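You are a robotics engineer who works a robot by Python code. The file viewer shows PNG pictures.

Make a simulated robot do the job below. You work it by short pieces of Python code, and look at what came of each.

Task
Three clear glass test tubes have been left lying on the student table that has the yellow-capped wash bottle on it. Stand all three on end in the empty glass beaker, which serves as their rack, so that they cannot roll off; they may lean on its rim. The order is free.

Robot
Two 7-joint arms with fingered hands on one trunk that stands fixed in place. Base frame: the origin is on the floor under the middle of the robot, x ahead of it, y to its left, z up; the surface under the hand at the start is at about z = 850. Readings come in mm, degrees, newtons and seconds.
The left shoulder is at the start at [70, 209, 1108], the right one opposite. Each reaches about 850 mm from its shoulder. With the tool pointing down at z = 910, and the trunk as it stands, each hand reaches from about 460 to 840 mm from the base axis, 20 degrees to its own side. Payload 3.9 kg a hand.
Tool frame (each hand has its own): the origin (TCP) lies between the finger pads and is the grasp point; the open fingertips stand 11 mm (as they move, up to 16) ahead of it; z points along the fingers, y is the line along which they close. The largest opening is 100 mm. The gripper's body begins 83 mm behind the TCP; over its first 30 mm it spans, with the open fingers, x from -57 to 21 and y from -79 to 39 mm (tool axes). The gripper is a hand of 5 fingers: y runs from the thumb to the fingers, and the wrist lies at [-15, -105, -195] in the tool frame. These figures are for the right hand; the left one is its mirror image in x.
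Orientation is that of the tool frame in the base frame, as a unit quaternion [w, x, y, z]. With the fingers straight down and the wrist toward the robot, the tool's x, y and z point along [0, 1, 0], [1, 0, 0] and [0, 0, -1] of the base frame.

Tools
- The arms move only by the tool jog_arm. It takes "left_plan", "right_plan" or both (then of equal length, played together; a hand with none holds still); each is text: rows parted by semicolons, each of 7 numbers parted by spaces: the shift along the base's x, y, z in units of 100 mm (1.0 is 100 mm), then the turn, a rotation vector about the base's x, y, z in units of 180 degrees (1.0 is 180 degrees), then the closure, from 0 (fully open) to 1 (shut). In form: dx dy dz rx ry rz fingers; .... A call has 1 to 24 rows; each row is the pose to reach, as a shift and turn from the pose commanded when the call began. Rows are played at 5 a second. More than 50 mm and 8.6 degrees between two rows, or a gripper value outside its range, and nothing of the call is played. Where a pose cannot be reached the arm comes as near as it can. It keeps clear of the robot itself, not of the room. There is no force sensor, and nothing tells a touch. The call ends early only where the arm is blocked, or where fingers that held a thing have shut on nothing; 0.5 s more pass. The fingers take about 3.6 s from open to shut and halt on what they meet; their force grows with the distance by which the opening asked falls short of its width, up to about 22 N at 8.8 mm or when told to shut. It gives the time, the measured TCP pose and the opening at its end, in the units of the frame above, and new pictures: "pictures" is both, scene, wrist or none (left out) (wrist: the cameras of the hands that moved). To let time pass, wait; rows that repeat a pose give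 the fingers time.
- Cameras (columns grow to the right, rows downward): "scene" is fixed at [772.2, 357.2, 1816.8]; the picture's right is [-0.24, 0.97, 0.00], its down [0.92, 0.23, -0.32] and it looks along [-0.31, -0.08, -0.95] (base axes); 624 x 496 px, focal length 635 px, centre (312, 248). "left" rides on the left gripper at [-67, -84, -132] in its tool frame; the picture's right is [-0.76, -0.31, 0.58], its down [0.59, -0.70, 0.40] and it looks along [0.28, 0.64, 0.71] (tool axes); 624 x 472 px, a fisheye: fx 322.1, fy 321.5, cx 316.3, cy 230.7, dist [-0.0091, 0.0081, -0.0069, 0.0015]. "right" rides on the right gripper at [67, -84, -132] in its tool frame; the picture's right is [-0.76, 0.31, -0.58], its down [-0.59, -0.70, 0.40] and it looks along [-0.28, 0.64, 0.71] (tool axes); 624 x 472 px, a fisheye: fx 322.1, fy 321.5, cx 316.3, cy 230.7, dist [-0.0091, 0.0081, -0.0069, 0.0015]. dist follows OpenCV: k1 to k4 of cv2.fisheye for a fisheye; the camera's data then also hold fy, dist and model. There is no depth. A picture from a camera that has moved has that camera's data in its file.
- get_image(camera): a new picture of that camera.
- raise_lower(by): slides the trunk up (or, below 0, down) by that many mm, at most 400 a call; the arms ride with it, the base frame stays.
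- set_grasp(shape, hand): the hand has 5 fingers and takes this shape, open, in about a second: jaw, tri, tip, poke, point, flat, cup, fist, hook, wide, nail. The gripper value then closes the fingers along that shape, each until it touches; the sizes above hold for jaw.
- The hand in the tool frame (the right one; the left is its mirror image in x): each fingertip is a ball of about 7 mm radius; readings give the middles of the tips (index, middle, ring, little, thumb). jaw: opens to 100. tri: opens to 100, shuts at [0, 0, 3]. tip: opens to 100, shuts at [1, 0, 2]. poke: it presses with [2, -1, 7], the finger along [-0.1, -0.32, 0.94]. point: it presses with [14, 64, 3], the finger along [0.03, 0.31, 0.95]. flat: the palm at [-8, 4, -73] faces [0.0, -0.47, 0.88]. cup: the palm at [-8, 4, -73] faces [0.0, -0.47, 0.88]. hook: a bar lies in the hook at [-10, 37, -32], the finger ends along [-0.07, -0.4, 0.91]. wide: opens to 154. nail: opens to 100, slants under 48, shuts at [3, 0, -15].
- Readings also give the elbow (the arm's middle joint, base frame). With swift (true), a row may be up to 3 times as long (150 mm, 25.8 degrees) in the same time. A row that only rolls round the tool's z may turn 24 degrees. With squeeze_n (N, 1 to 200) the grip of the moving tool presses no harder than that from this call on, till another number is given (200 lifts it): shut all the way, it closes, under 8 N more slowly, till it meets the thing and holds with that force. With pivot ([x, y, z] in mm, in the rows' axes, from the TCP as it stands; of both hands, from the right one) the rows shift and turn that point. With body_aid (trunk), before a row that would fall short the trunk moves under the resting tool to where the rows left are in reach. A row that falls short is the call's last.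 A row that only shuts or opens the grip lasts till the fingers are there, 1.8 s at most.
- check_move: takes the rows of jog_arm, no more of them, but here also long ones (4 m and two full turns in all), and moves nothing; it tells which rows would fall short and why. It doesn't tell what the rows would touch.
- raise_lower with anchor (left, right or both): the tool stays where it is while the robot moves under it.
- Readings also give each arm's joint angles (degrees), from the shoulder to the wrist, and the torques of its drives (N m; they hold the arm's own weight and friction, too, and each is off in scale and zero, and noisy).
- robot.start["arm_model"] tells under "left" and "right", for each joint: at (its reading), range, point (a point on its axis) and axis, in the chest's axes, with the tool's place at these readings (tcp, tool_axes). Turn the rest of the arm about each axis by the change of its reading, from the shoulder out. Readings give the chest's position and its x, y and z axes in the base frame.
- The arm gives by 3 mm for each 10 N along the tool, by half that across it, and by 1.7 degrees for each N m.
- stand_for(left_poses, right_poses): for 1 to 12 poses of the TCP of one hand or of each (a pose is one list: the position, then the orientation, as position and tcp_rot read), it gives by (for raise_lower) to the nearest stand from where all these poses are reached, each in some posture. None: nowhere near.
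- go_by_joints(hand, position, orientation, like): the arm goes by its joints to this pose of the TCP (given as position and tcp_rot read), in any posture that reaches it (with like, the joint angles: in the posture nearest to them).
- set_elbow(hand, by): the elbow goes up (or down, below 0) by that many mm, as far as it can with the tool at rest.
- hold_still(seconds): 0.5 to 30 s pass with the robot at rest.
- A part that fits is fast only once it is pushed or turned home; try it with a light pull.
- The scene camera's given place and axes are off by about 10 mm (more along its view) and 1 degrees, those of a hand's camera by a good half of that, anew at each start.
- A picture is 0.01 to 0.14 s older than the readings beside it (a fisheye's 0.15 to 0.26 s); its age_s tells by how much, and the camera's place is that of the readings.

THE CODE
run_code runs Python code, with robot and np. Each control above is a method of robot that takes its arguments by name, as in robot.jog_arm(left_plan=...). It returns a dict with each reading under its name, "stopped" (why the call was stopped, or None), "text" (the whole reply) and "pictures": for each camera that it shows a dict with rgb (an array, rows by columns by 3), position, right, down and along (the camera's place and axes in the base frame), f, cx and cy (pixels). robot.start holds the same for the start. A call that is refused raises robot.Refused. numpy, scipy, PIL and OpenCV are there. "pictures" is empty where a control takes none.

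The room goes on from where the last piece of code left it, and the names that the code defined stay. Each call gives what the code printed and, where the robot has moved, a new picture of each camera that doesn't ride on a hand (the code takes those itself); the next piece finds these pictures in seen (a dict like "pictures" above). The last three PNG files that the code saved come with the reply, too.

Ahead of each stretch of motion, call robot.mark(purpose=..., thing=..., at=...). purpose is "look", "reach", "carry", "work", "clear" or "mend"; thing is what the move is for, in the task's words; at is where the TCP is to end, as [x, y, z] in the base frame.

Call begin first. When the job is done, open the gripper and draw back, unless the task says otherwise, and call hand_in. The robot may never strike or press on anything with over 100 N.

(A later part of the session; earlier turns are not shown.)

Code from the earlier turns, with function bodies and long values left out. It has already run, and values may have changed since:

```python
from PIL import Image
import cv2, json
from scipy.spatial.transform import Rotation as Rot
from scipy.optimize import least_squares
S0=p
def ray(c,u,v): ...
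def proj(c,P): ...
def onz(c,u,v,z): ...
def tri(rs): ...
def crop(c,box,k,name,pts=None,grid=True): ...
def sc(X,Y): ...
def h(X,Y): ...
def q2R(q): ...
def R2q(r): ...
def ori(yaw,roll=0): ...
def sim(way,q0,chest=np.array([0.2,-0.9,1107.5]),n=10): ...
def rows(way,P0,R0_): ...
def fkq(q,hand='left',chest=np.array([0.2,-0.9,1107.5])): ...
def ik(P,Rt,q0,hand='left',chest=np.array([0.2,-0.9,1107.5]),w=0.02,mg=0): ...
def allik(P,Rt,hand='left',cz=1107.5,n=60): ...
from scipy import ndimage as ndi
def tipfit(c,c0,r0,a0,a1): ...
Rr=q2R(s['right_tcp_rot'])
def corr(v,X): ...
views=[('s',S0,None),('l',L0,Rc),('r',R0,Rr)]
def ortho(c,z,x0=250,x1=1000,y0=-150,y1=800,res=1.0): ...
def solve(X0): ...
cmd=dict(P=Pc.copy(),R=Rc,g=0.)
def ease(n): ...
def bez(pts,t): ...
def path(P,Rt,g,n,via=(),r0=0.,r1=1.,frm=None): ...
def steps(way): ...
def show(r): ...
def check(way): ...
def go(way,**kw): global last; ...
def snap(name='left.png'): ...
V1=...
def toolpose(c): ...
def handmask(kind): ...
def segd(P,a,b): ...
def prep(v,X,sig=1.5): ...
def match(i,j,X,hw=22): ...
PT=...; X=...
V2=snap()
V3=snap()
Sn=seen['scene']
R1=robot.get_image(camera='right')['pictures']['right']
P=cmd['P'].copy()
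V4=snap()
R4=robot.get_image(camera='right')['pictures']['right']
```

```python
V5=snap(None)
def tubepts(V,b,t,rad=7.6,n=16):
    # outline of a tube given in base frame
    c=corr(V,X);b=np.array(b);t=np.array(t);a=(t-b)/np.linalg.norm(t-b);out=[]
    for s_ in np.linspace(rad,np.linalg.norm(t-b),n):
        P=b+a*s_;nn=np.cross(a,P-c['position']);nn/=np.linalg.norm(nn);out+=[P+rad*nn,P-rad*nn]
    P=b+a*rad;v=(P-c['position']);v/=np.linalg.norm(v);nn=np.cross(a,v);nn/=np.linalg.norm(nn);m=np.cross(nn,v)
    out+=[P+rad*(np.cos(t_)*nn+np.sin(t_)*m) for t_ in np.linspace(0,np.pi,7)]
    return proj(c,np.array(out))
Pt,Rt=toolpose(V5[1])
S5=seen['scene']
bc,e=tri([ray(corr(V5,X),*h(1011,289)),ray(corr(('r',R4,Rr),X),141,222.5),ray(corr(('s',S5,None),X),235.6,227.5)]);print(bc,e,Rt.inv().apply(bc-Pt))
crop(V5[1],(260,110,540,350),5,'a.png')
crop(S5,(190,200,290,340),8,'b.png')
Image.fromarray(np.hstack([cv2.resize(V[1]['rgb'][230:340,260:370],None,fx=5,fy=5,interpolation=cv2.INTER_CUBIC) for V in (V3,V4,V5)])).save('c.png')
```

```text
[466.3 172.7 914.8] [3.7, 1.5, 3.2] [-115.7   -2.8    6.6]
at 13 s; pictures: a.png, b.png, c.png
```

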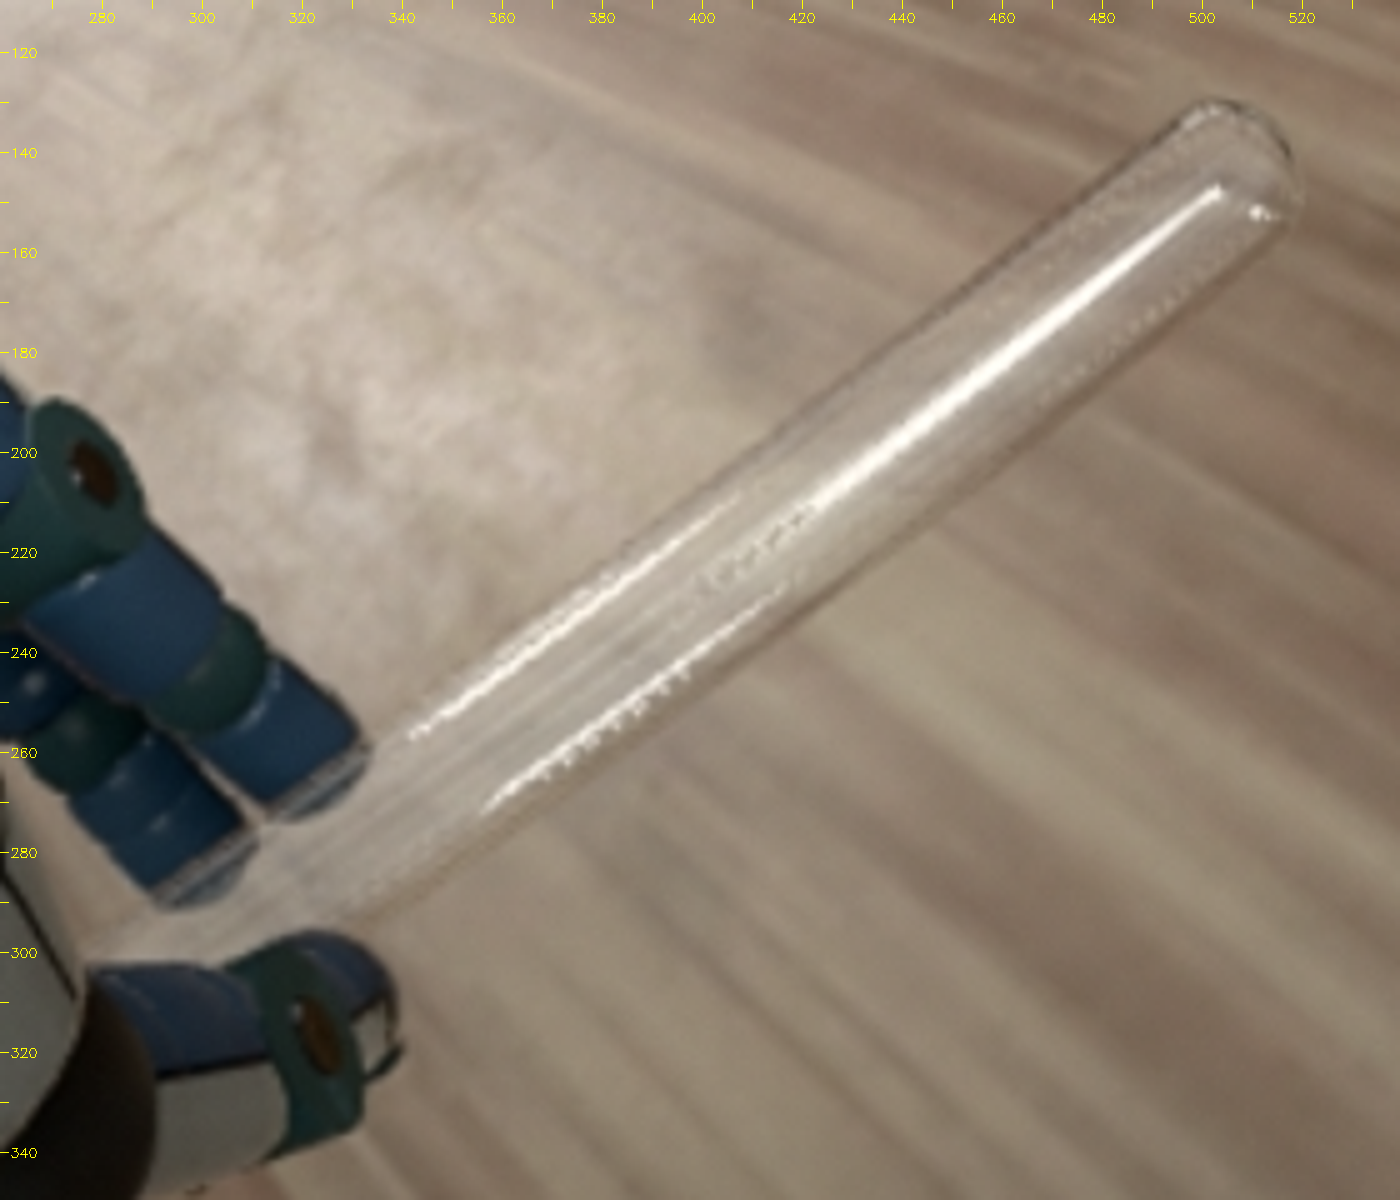

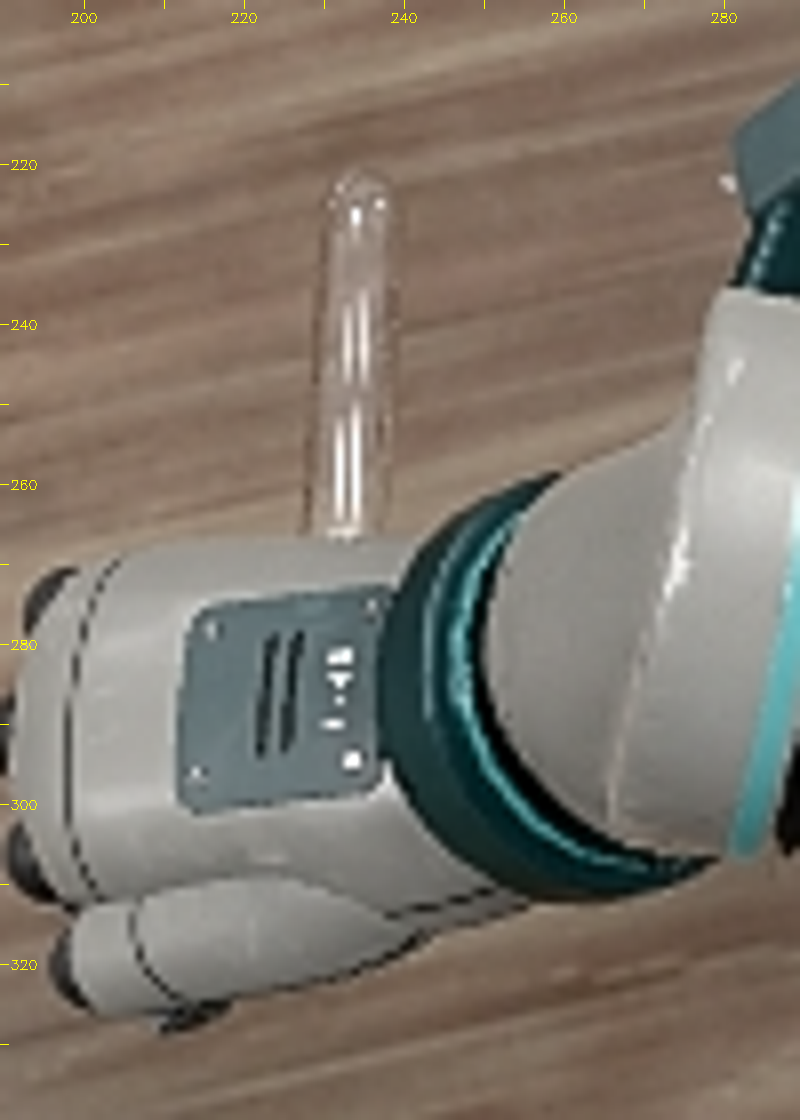

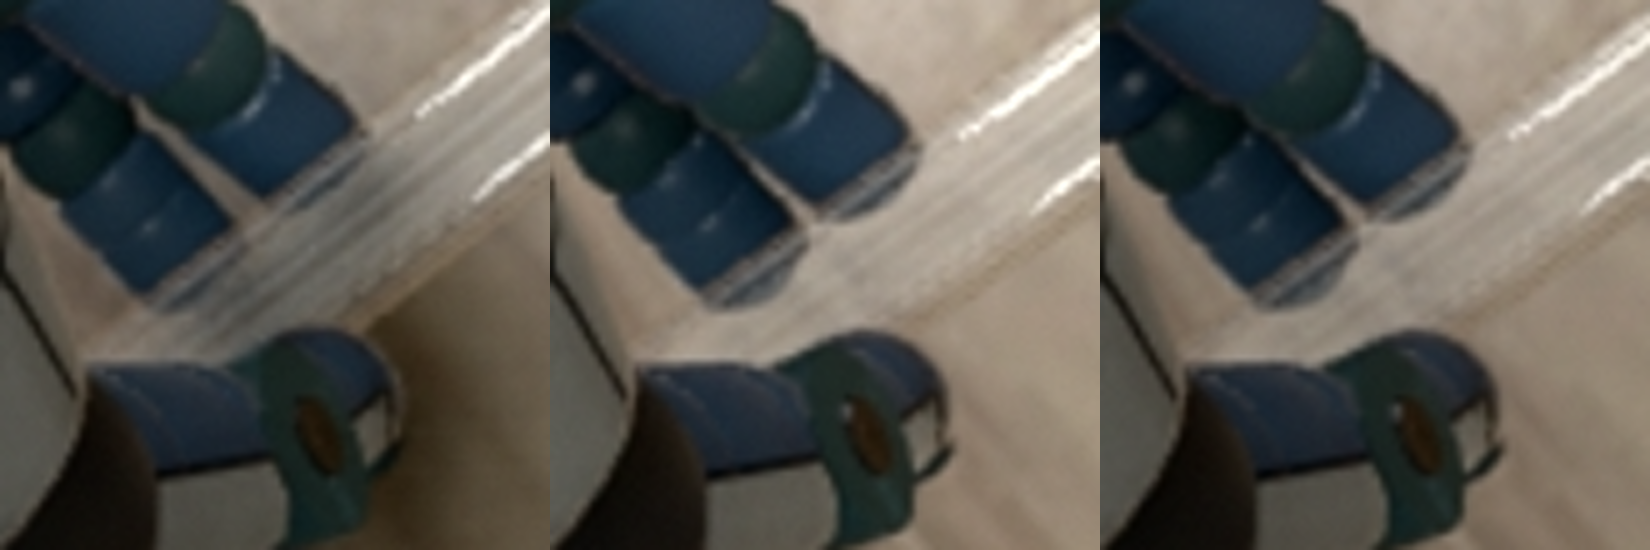

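```python
bc,e=tri([ray(corr(V5,X),505.3,144.5),ray(corr(('r',R4,Rr),X),141,222.5),ray(corr(('s',S5,None),X),234.3,225.5)]);tb=Rt.inv().apply(bc-Pt);print(bc,e,tb)
cs=[corr(v,X) for v in views]
print('nozzle',tri([ray(cs[0],389.2,490),ray(cs[1],372.5,53),ray(cs[2],256.5,23.5)]))
# rim fit from dark ridge
def rimpts(c,cen,r,skip=()):
    out=[];g=c['rgb'].astype(float).mean(-1)
    for a in np.radians(np.arange(0,360,6)):
        if 165<np.degrees(a)<225: continue
        rr=np.arange(r-5,r+5,.1);P=cen+np.c_[rr*np.cos(a),rr*np.sin(a),0*rr];uv=proj(c,P);v=ndi.map_coordinates(g,[uv[:,1],uv[:,0]],order=3)
        k=v.argmin()
        if 5<k<94 and min(v[0],v[-1])-v[k]>12: out.append(uv[k])
    return out
rp=[rimpts(c,PT['rim'],34) for c in cs[:3]]
f=lambda x:np.concatenate([[np.linalg.norm(onz(c,*uv,x[2])[:2]-x[:2])-x[3] for uv in u] for c,u in zip(cs,rp)])
r=least_squares(f,[*PT['rim'],34],loss='soft_l1',f_scale=.5);print('rim',r.x,r.fun.std(),[len(u) for u in rp])
BK=r.x[:3].copy()
def place(H,lean,psi,u,v,z,tb,tg):
    # tool pose that puts the tube's round end centre at (u,v,z) in the beaker, leaning toward heading H
    Rn=ori(H-90,90-lean);ax=Rn.apply([1,0,0]);a=(tg-tb)/np.linalg.norm(tg-tb)
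    Rt=Rot.from_rotvec(ax*np.radians(psi))*Rn*Rot.from_rotvec(np.cross(a,[1,0,0]))
    U=np.array([np.cos(np.radians(H)),np.sin(np.radians(H)),0]);Vv=np.array([U[1],-U[0],0])
    B=np.r_[BK[:2],z]+u*U+v*Vv
    return B-Rt.apply(tb),Rt
tg=np.array([0,-5.8,6.])
for H,psi in((68,0),(68,-15),(68,-30),(68,15),(55,0),(55,-15),(75,-15),(75,-30)):
    P,Rp=place(H,26,psi,-3,0,975,tb,tg);P2,_=place(H,26,psi,-20,0,861,tb,tg)
    way=path(P,Rp,1,16,via=[[590,205,1040],P+[-40,-60,10]])+[(P2,Rp,1)]
    print(H,psi,P,P2);check(way);sim([(w[0],w[1]) for w in (way[7],way[15],way[16])],last['left_joint angles'],n=5)
```

```text
[465.5 171.8 915.7] [2.7, 1.5, 1.3] [-116.6   -2.1    5.7]
nozzle (array([ 782.1,  466.5, 1040.7]), [9.0, 16.9, 15.6])
rim [719.3 391.1 942.9  34.2] 0.5672000444342853 [50, 44, 35]
68 0 [ 740.6  428.5 1082.3] [734.3 412.7 968.3]
(np.float64(115.26057435220434), np.float64(8.643058741759969))
every row is in reach
left fingertips at the last pose, as now bent (base frame): [[741.0, 408.0, 960.0], [745.0, 417.0, 974.0], [703.0, 384.0, 1014.0], [705.0, 381.0, 1025.0], [719.0, 423.0, 968.0]]
[ 649.   292.7 1050.1] [123.3  57.4  66.9  89.6  73.9  68.1 130.5] err 0.0 elbow [ 225.8  435.7 1195.8] wr [ 530.5  295.4 1237.8]
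[ 740.6  428.5 1082.3] [119.   49.7  59.   77.   28.5  59.9 165.3] err 0.0 elbow [ 257.6  411.1 1193.9] wr [ 580.9  312.5 1183.9]
[734.3 412.7 968.3] [ 93.9  53.7  78.5  81.4   7.   63.9 172. ] err 0.0 elbow [ 264.1  423.  1114.6] wr [ 574.5  296.7 1069.9]
68 -15 [ 738.6  428.1 1082.9] [732.2 412.3 968.9]
(np.float64(115.26057435220423), np.float64(8.171478757448915))
every row is in reach
left fingertips at the last pose, as now bent (base frame): [[738.0, 406.0, 961.0], [743.0, 414.0, 976.0], [690.0, 394.0, 1012.0], [691.0, 391.0, 1023.0], [720.0, 426.0, 967.0]]
[ 648.   292.5 1050.4] [120.4  62.6  70.5  92.2  78.7  62.2 124.8] err 0.0 elbow [ 210.9  450.9 1178.6] wr [ 518.3  319.3 1228.6]
[ 738.6  428.1 1082.9] [112.7  62.1  69.5  84.6  28.6  43.3 163.8] err 0.0 elbow [ 221.4  449.4 1159.6] wr [ 546.7  357.7 1169.7]
[732.2 412.3 968.9] [ 77.6  63.7  97.9  88.1   5.6  44.9 172. ] err 0.0 elbow [ 221.8  453.  1078.4] wr [ 540.3  342.  1055.7]
68 -30 [ 736.4  428.2 1083.3] [730.  412.4 969.3]
(np.float64(115.26057435220423), np.float64(7.941644926722451))
every row is in reach
left fingertips at the last pose, as now bent (base frame): [[735.0, 405.0, 962.0], [740.0, 413.0, 977.0], [681.0, 407.0, 1008.0], [679.0, 405.0, 1019.0], [721.0, 429.0, 965.0]]
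[ 646.9  292.6 1050.5] [116.9  66.9  74.1  93.2  86.5  56.9 116.1] err 0.0 elbow [ 198.   461.7 1163.2] wr [ 510.3  344.3 1217.8]
[ 736.4  428.2 1083.3] [104.   70.1  79.1  85.7  43.7  22.2 153.3] err 0.0 elbow [ 193.4  468.8 1132.5] wr [ 525.7  408.8 1150.4]
[730.  412.4 969.3] [ 62.2  68.9 113.7  88.3  12.6  20.6 172. ] err 0.0 elbow [ 190.1  466.8 1057.7] wr [ 519.3  393.  1036.4]
68 15 [ 742.5  429.4 1081.6] [736.1 413.7 967.6]
(np.float64(115.26057435220434), np.float64(9.318835980911876))
every row is in reach
left fingertips at the last pose, as now bent (base frame): [[742.0, 411.0, 958.0], [746.0, 420.0, 973.0], [717.0, 377.0, 1015.0], [721.0, 374.0, 1025.0], [719.0, 420.0, 970.0]]
[ 649.9  293.2 1049.7] [125.4  51.3  63.2  85.5  71.7  74.1 134. ] err 0.0 elbow [ 241.7  416.  1213.1] wr [ 546.6  273.3 1245.2]
[ 742.5  429.4 1081.6] [119.6  34.5  50.2  62.3  36.6  71.8 162.3] err 0.0 elbow [ 297.3  352.3 1214.7] wr [ 625.9  276.1 1192.1]
[736.1 413.7 967.6] [104.   38.7  60.7  67.8  18.4  75.4 172. ] err 0.0 elbow [ 307.6  367.9 1151.8] wr [ 619.5  260.4 1078.1]
55 0 [ 748.5  422.7 1082.3] [738.7 408.8 968.3]
(np.float64(115.26057435220423), np.float64(7.900601914474175))
every row is in reach
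left fingertips at the last pose, as now bent (base frame): [[744.0, 404.0, 960.0], [750.0, 411.0, 974.0], [701.0, 388.0, 1014.0], [703.0, 384.0, 1025.0], [726.0, 422.0, 968.0]]
[ 652.9  289.8 1050.1] [121.1  59.   69.3  88.6  79.8  65.3 121.9] err 0.0 elbow [ 223.2  440.5 1187.5] wr [ 531.9  311.2 1235. ]
[ 748.5  422.7 1082.3] [115.7  56.2  65.6  79.   37.   46.5 154.5] err 0.0 elbow [ 240.   432.4 1175.7] wr [ 566.7  345.6 1183.9]
[738.7 408.8 968.3] [ 98.8  59.1  72.1  84.5  15.8  45.4 172. ] err 0.0 elbow [ 241.7  440.7 1124.7] wr [ 557.   331.7 1069.9]
55 -15 [ 746.4  422.8 1082.9] [736.6 408.9 968.9]
(np.float64(115.26057435220423), np.float64(7.544738202873144))
every row is in reach
left fingertips at the last pose, as now bent (base frame): [[741.0, 402.0, 961.0], [747.0, 409.0, 976.0], [692.0, 401.0, 1012.0], [691.0, 398.0, 1023.0], [727.0, 425.0, 967.0]]
[ 651.9  289.9 1050.4] [117.8  63.4  73.   89.7  86.8  60.6 113.9] err 0.0 elbow [ 210.9  452.8 1171.8] wr [ 523.8  336.7 1225.6]
[ 746.4  422.8 1082.9] [109.7  65.1  73.6  81.3  53.9  28.2 141. ] err 0.0 elbow [ 211.5  457.3 1149.1] wr [ 543.6  397.4 1169.7]
[736.6 408.9 968.9] [ 90.   67.3  81.8  86.   21.7  23.  170.9] err 0.0 elbow [ 208.5  462.3 1103.2] wr [ 533.9  383.5 1055.7]
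75 -15 [ 733.9  430.2 1082.9] [729.5 413.7 968.9]
(np.float64(115.26057435220423), np.float64(8.570016437878563))
every row is in reach
left fingertips at the last pose, as now bent (base frame): [[736.0, 409.0, 961.0], [740.0, 417.0, 976.0], [690.0, 391.0, 1012.0], [691.0, 387.0, 1023.0], [715.0, 426.0, 967.0]]
[ 645.6  293.6 1050.4] [121.7  61.9  69.2  93.2  74.7  63.7 130. ] err 0.0 elbow [ 212.   448.9 1182.8] wr [ 516.4  309.5 1230.2]
[ 733.9  430.2 1082.9] [115.2  59.1  65.8  84.8  21.8  52.1 169.9] err 0.0 elbow [ 230.4  441.2 1169.3] wr [ 552.   337.  1169.7]
[729.5 413.7 968.9] [ 75.5  60.5 100.9  87.6  -1.   55.7 172. ] err 0.0 elbow [ 233.4  444.4 1071.2] wr [ 547.6  320.5 1055.7]
75 -30 [ 731.8  430.  1083.3] [727.4 413.6 969.3]
(np.float64(115.26057435220412), np.float64(8.268631159040108))
every row is in reach
left fingertips at the last pose, as now bent (base frame): [[733.0, 407.0, 962.0], [737.0, 415.0, 977.0], [680.0, 402.0, 1008.0], [678.0, 400.0, 1019.0], [717.0, 429.0, 965.0]]
[ 644.6  293.5 1050.5] [118.4  66.7  72.7  95.   81.2  57.6 122.7] err 0.0 elbow [ 197.6  461.2 1166.5] wr [ 506.3  333.8 1219.5]
[ 731.8  430.  1083.3] [105.7  69.1  77.1  88.6  25.5  31.8 168.4] err 0.0 elbow [ 197.2  466.6 1136.3] wr [ 525.   385.1 1150.4]
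[727.4 413.6 969.3] [ 54.7  65.7 123.4  90.5   2.5  32.9 172. ] err 0.0 elbow [ 195.1  460.2 1039.2] wr [ 520.6  368.7 1036.4]
at 13 s; pictures: scene
```

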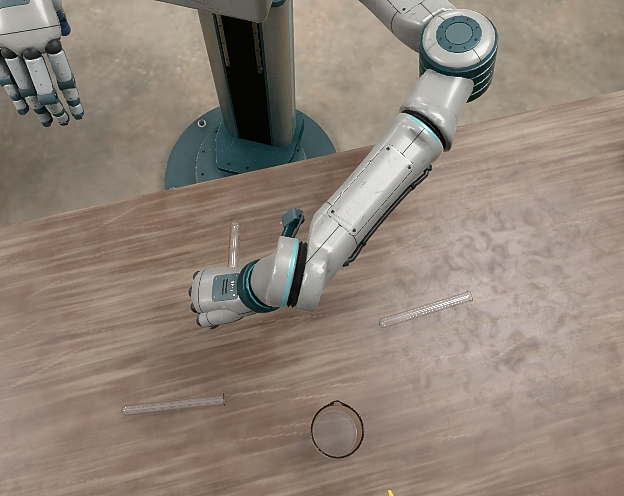

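```python
HD=70
def clear(way,tb):
    w=np.array([p+r.apply(tb) for p,r,g in way]);d=np.linalg.norm(w[:,:2]-BK[:2],axis=1)
    print(np.c_[d,w[:,2]].round().T)
    return bool(np.all((d>75)|(w[:,2]>966)) and w[:,2].min()>856)
P,Rp=place(HD,26,0,-3,0,972,tb,tg)
way=path(P,Rp,1,20,via=[[590,205,1060],P+[-40,-60,25]])
if clear(way,tb) and check(way):
    go(way)
    V6=snap()
    R6=robot.get_image(camera='right')['pictures']['right'];S6=robot.get_image(camera='scene')['pictures']['scene']
    Pt,Rt=toolpose(V6[1]);a=(tg-tb)/np.linalg.norm(tg-tb);b_=Pt+Rt.apply(tb-7.5*a);t_=Pt+Rt.apply(tb+142*a)
    crop(R6,(150,0,330,140),7,'a.png',pts=tubepts(('r',R6,Rr),b_,t_))
    crop(S6,(280,360,410,490),8,'b.png',pts=tubepts(('s',S6,None),b_,t_))
```

```text
[[336. 335. 334. 331. 325. 314. 298. 276. 247. 214. 178. 142. 109.  80.  56.  38.  25.  15.   8.   3.]
 [920. 926. 932. 941. 951. 963. 974. 984. 992. 997. 998. 998. 995. 991. 987. 983. 979. 976. 974. 972.]]
(np.float64(33.15407504237596), np.float64(7.041429711532257))
every row is in reach
left fingertips at the last pose, as now bent (base frame): [[746.0, 425.0, 1071.0], [749.0, 434.0, 1085.0], [709.0, 399.0, 1125.0], [711.0, 396.0, 1136.0], [723.0, 439.0, 1079.0]]
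stopped None t 17.1
left_position [740.2, 429.4, 1081.3]
left_grip_width 9.0
left_fingertips [[-8.8, 7.0, 2.1], [7.9, 7.2, 4.4], [22.8, -20.5, -54.9], [32.2, -17.5, -61.8], [0.3, -19.4, 3.2]]
left_joint angles [120.9, 47.5, 55.2, 76.1, 29.5, 60.8, 167.8]
left_joint torques [16.36, -2.91, 9.4, -3.3, -0.9, -0.75, 0.15]
left_elbow [263.8, 403.9, 1202.5]
chest position [-0.5, -0.8, 1108.4]
cmd [ 739.3  429.2 1079.3] rot err [ 0.   0.2 -0. ]
at 17 s; pictures: scene, left.png, a.png, b.png
```

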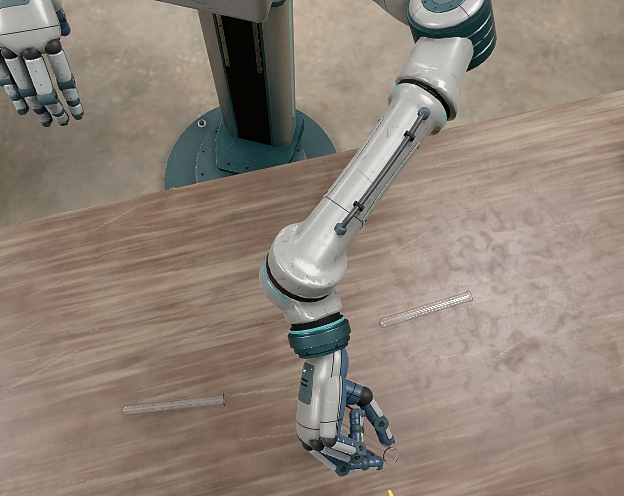

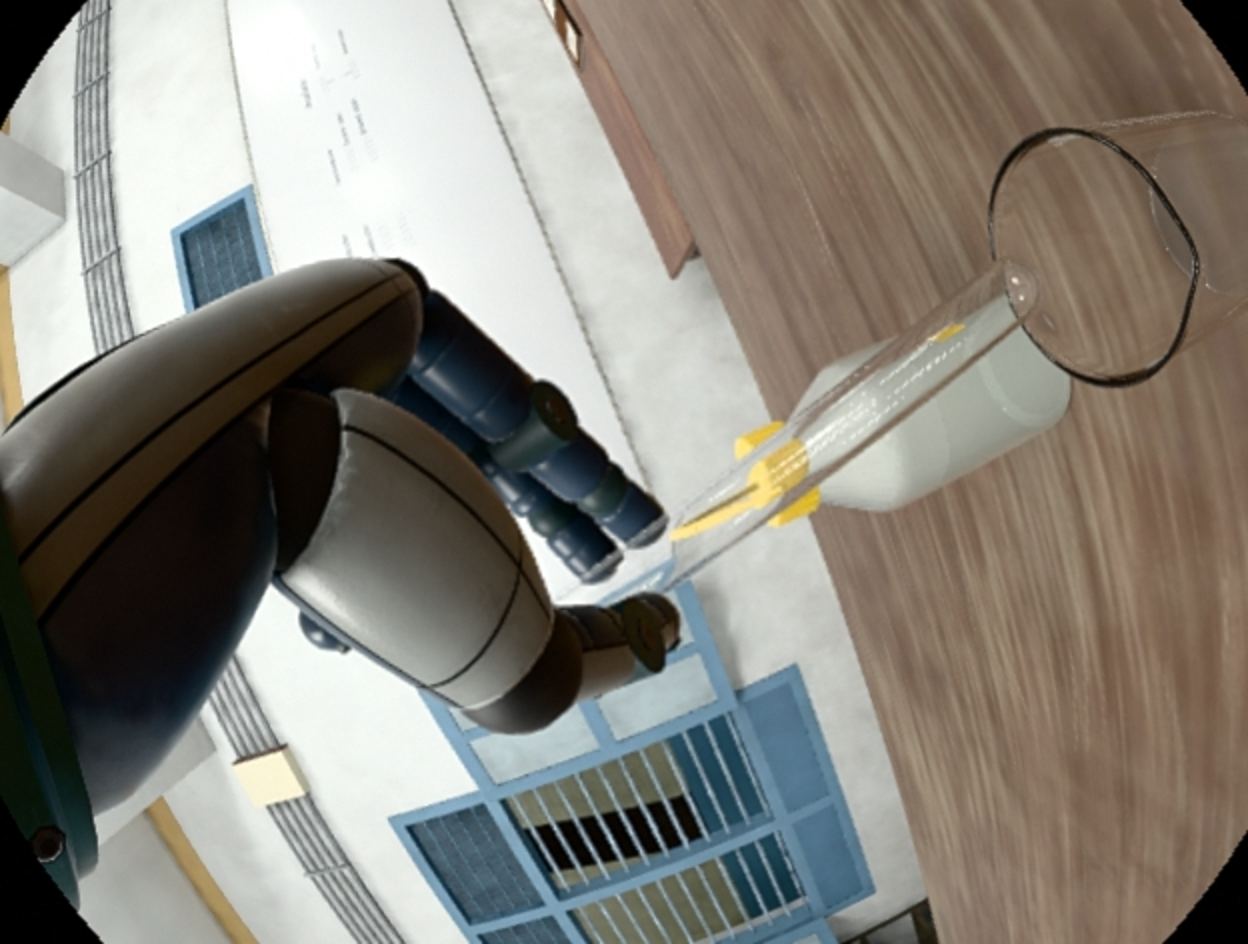

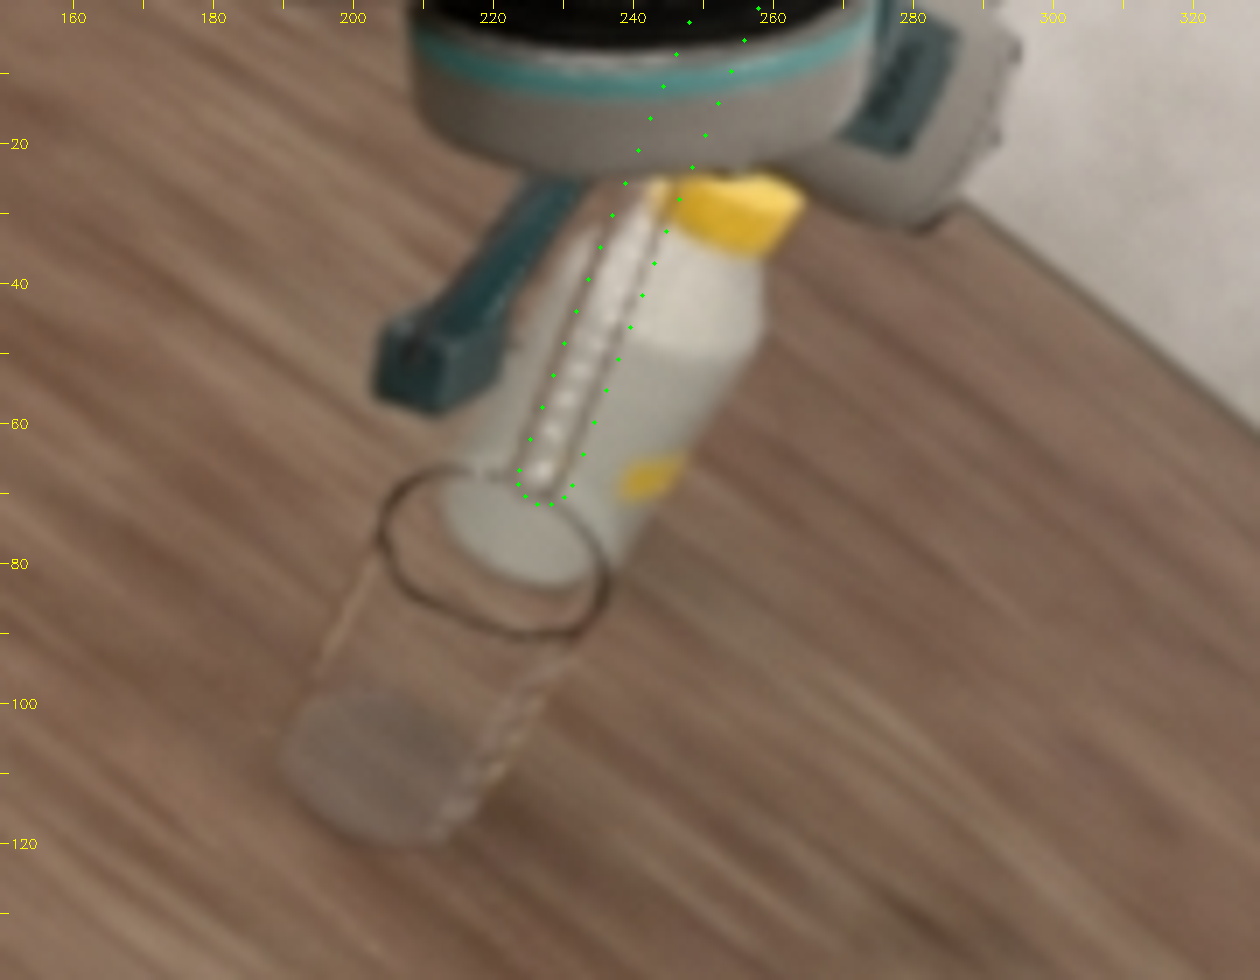

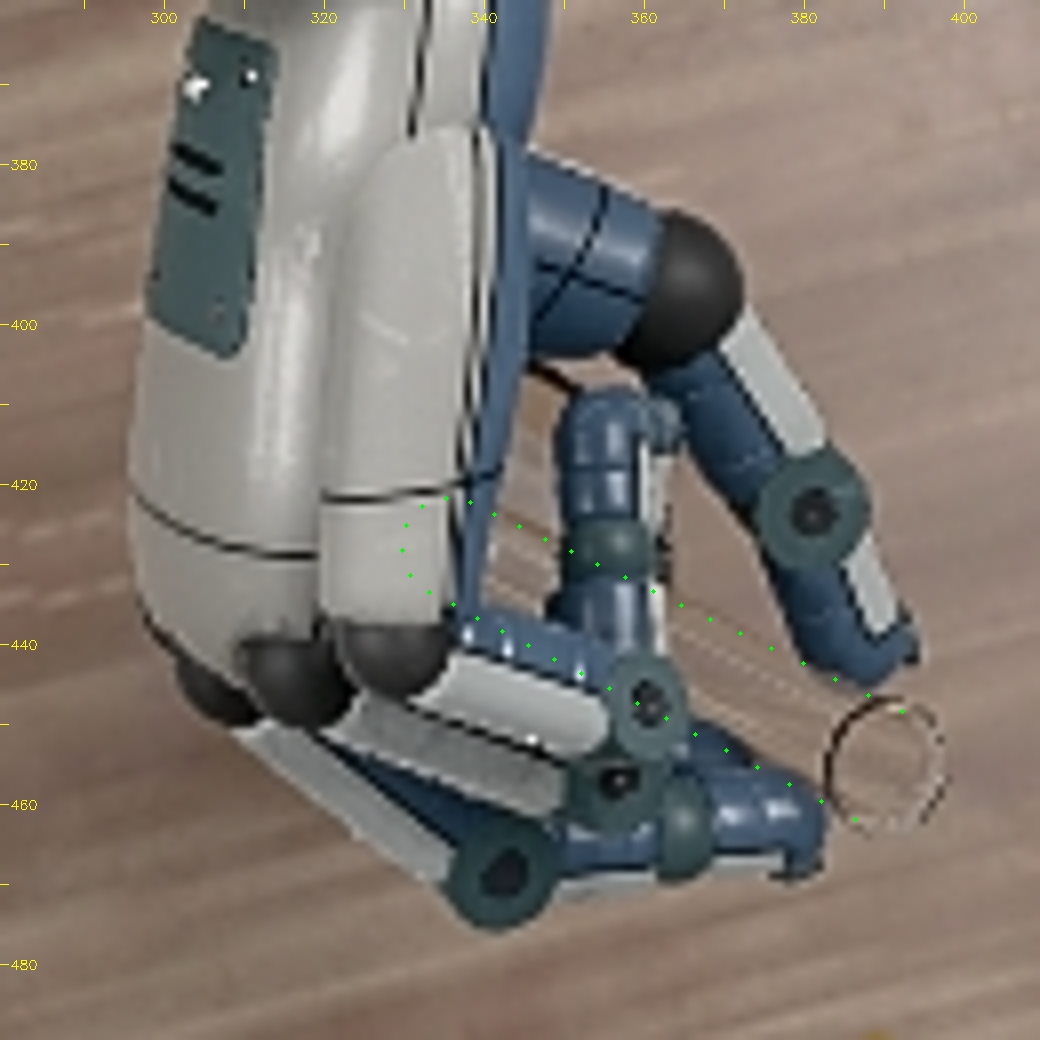

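```python
c6=corr(V6,X)
def circ(z,r,n=36): a=np.linspace(0,2*np.pi,n,endpoint=False);return np.c_[BK[0]+r*np.cos(a),BK[1]+r*np.sin(a),np.full(n,z)]
u6=rimpts(c6,BK,34.2)
r=least_squares(lambda x:[np.linalg.norm(onz(c6,*uv,x[2])[:2]-x[:2])-34.2 for uv in u6],BK,loss='soft_l1',f_scale=.5);print('rim by hand cam alone',r.x,r.fun.std(),len(u6))
r=least_squares(lambda x:[np.linalg.norm(onz(c6,*uv,943)[:2]-x[:2])-x[2] for uv in u6],[*BK[:2],34],loss='soft_l1',f_scale=.5);print('z fixed',r.x,r.fun.std())
crop(V6[1],(400,30,624,260),5,'a.png',pts=np.r_[proj(c6,np.r_[circ(BK[2],34.2),circ(851.5,32)]),tubepts(V6,b_,t_)])
print(Pt,Pt+Rt.apply(tb))
P2,_=place(HD,26,0,-19.5,0,860,tb,tg)
way=path(P2,Rp,1,11);check(way);print(P2)
```

```text
rim by hand cam alone [719.  387.3 943.3] 0.6331692300781485 41
z fixed [719.3 387.4  34.3] 0.6341642252713612
[ 740.3  429.  1081.5] [719.2 388.2 974.1]
(np.float64(17.39837862897926), np.float64(1.4575132579752722e-14))
every row is in reach
left fingertips at the last pose, as now bent (base frame): [[740.0, 410.0, 959.0], [744.0, 418.0, 973.0], [703.0, 384.0, 1013.0], [706.0, 380.0, 1024.0], [718.0, 423.0, 967.0]]
[733.7 413.7 967.3]
at 17 s; pictures: scene, a.png
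```

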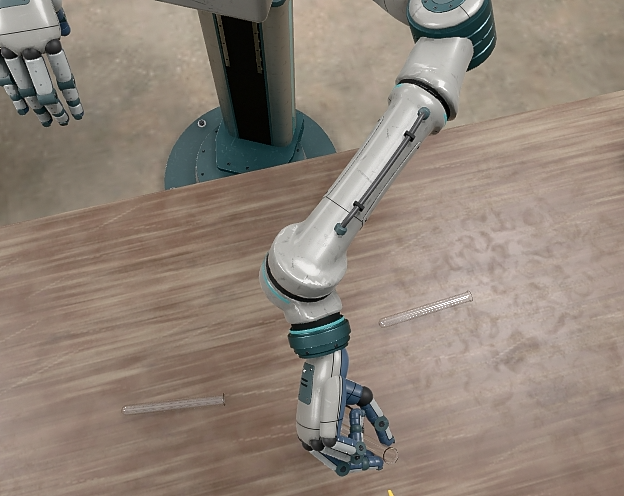

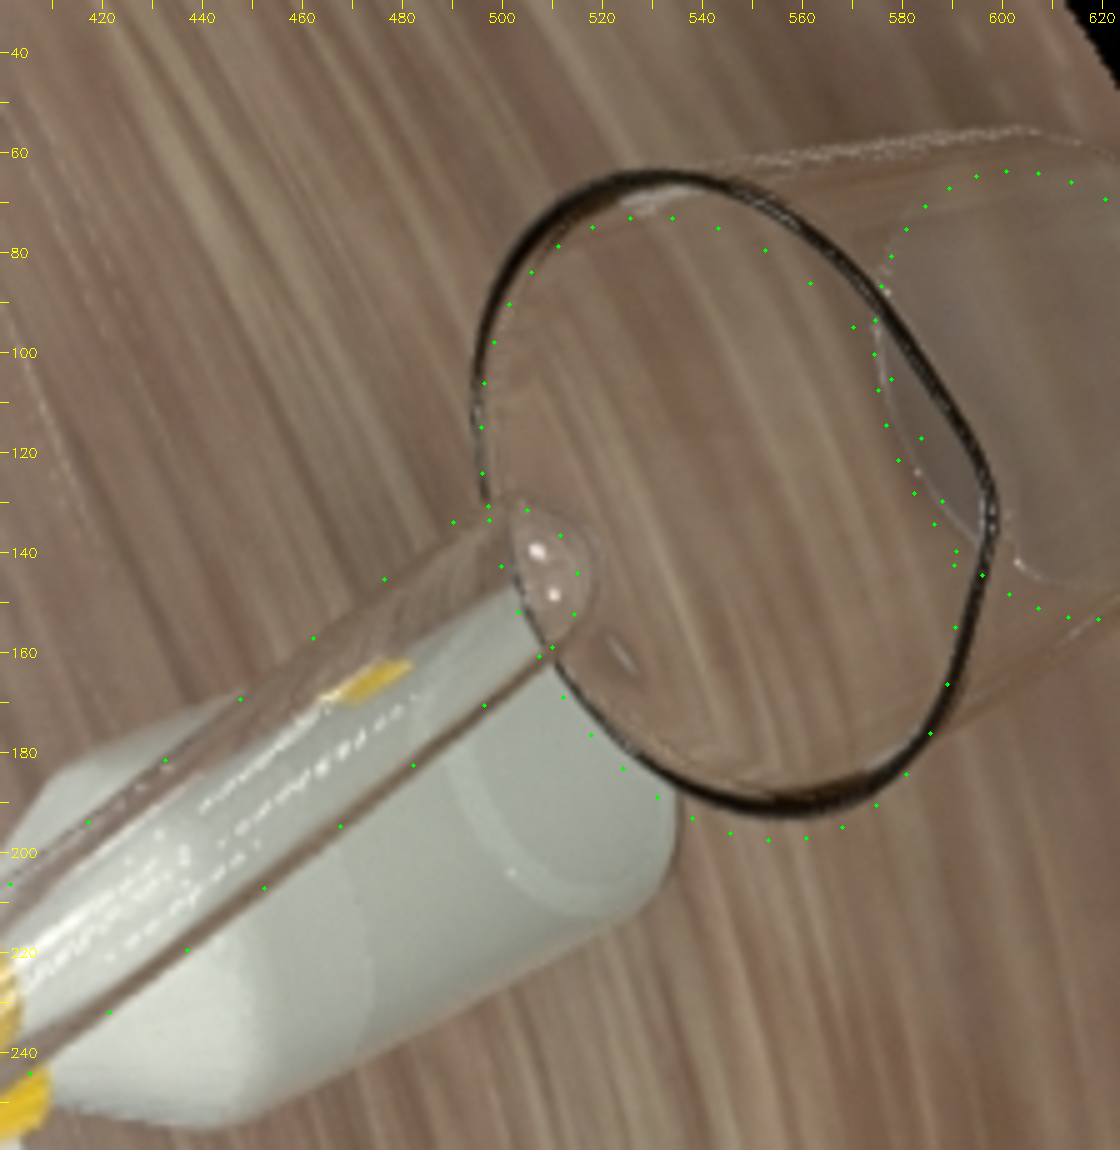

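```python
def rimfit(V):
    c=corr(V,X);u=rimpts(c,BK,34.2)
    r=least_squares(lambda x:[np.linalg.norm(onz(c,*uv,x[2])[:2]-x[:2])-34.2 for uv in u],BK,loss='soft_l1',f_scale=.5);print('rim by hand cam',r.x,round(r.fun.std(),2),len(u));return r.x
V6b=snap(None);rimfit(V6b)
BK=np.array([719.2,388.5,943.])
P2,_=place(HD,26,0,-19.5,0,861,tb,tg);P2=P2-[.8,0,1.]
go(path(P2,Rp,1,11))
V7=snap();Pt,Rt=toolpose(V7[1]);print(Pt,Pt+Rt.apply(tb))
R7=robot.get_image(camera='right')['pictures']['right'];S7=robot.get_image(camera='scene')['pictures']['scene']
crop(V7[1],(280,60,600,340),4,'a.png',pts=proj(corr(V7,X),np.r_[circ(BK[2],34.2),circ(851.5,32)]))
crop(S7,(280,360,410,490),8,'b.png')
```

```text
rim by hand cam [719.  387.3 943.3] 0.77 40
stopped None t 19.7
left_position [733.3, 412.3, 967.3]
left_grip_width 13.7
left_fingertips [[-8.3, 8.2, 2.0], [7.9, 7.2, 4.4], [22.8, -20.5, -54.9], [32.2, -17.5, -61.8], [-0.9, -18.4, 2.8]]
left_joint angles [91.4, 52.8, 81.8, 80.7, 4.9, 67.2, 170.6]
left_joint torques [16.87, -0.88, 9.41, -0.54, -0.86, -0.52, 0.1]
left_elbow [268.9, 416.2, 1108.6]
chest position [0.0, 0.4, 1108.0]
cmd [732.8 411.1 967.3] rot err [ 0.1  0.3 -0. ]
[733.6 412.8 968.5] [712.3 372.1 861.1]
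at 20 s; pictures: scene, left.png, a.png, b.png
```

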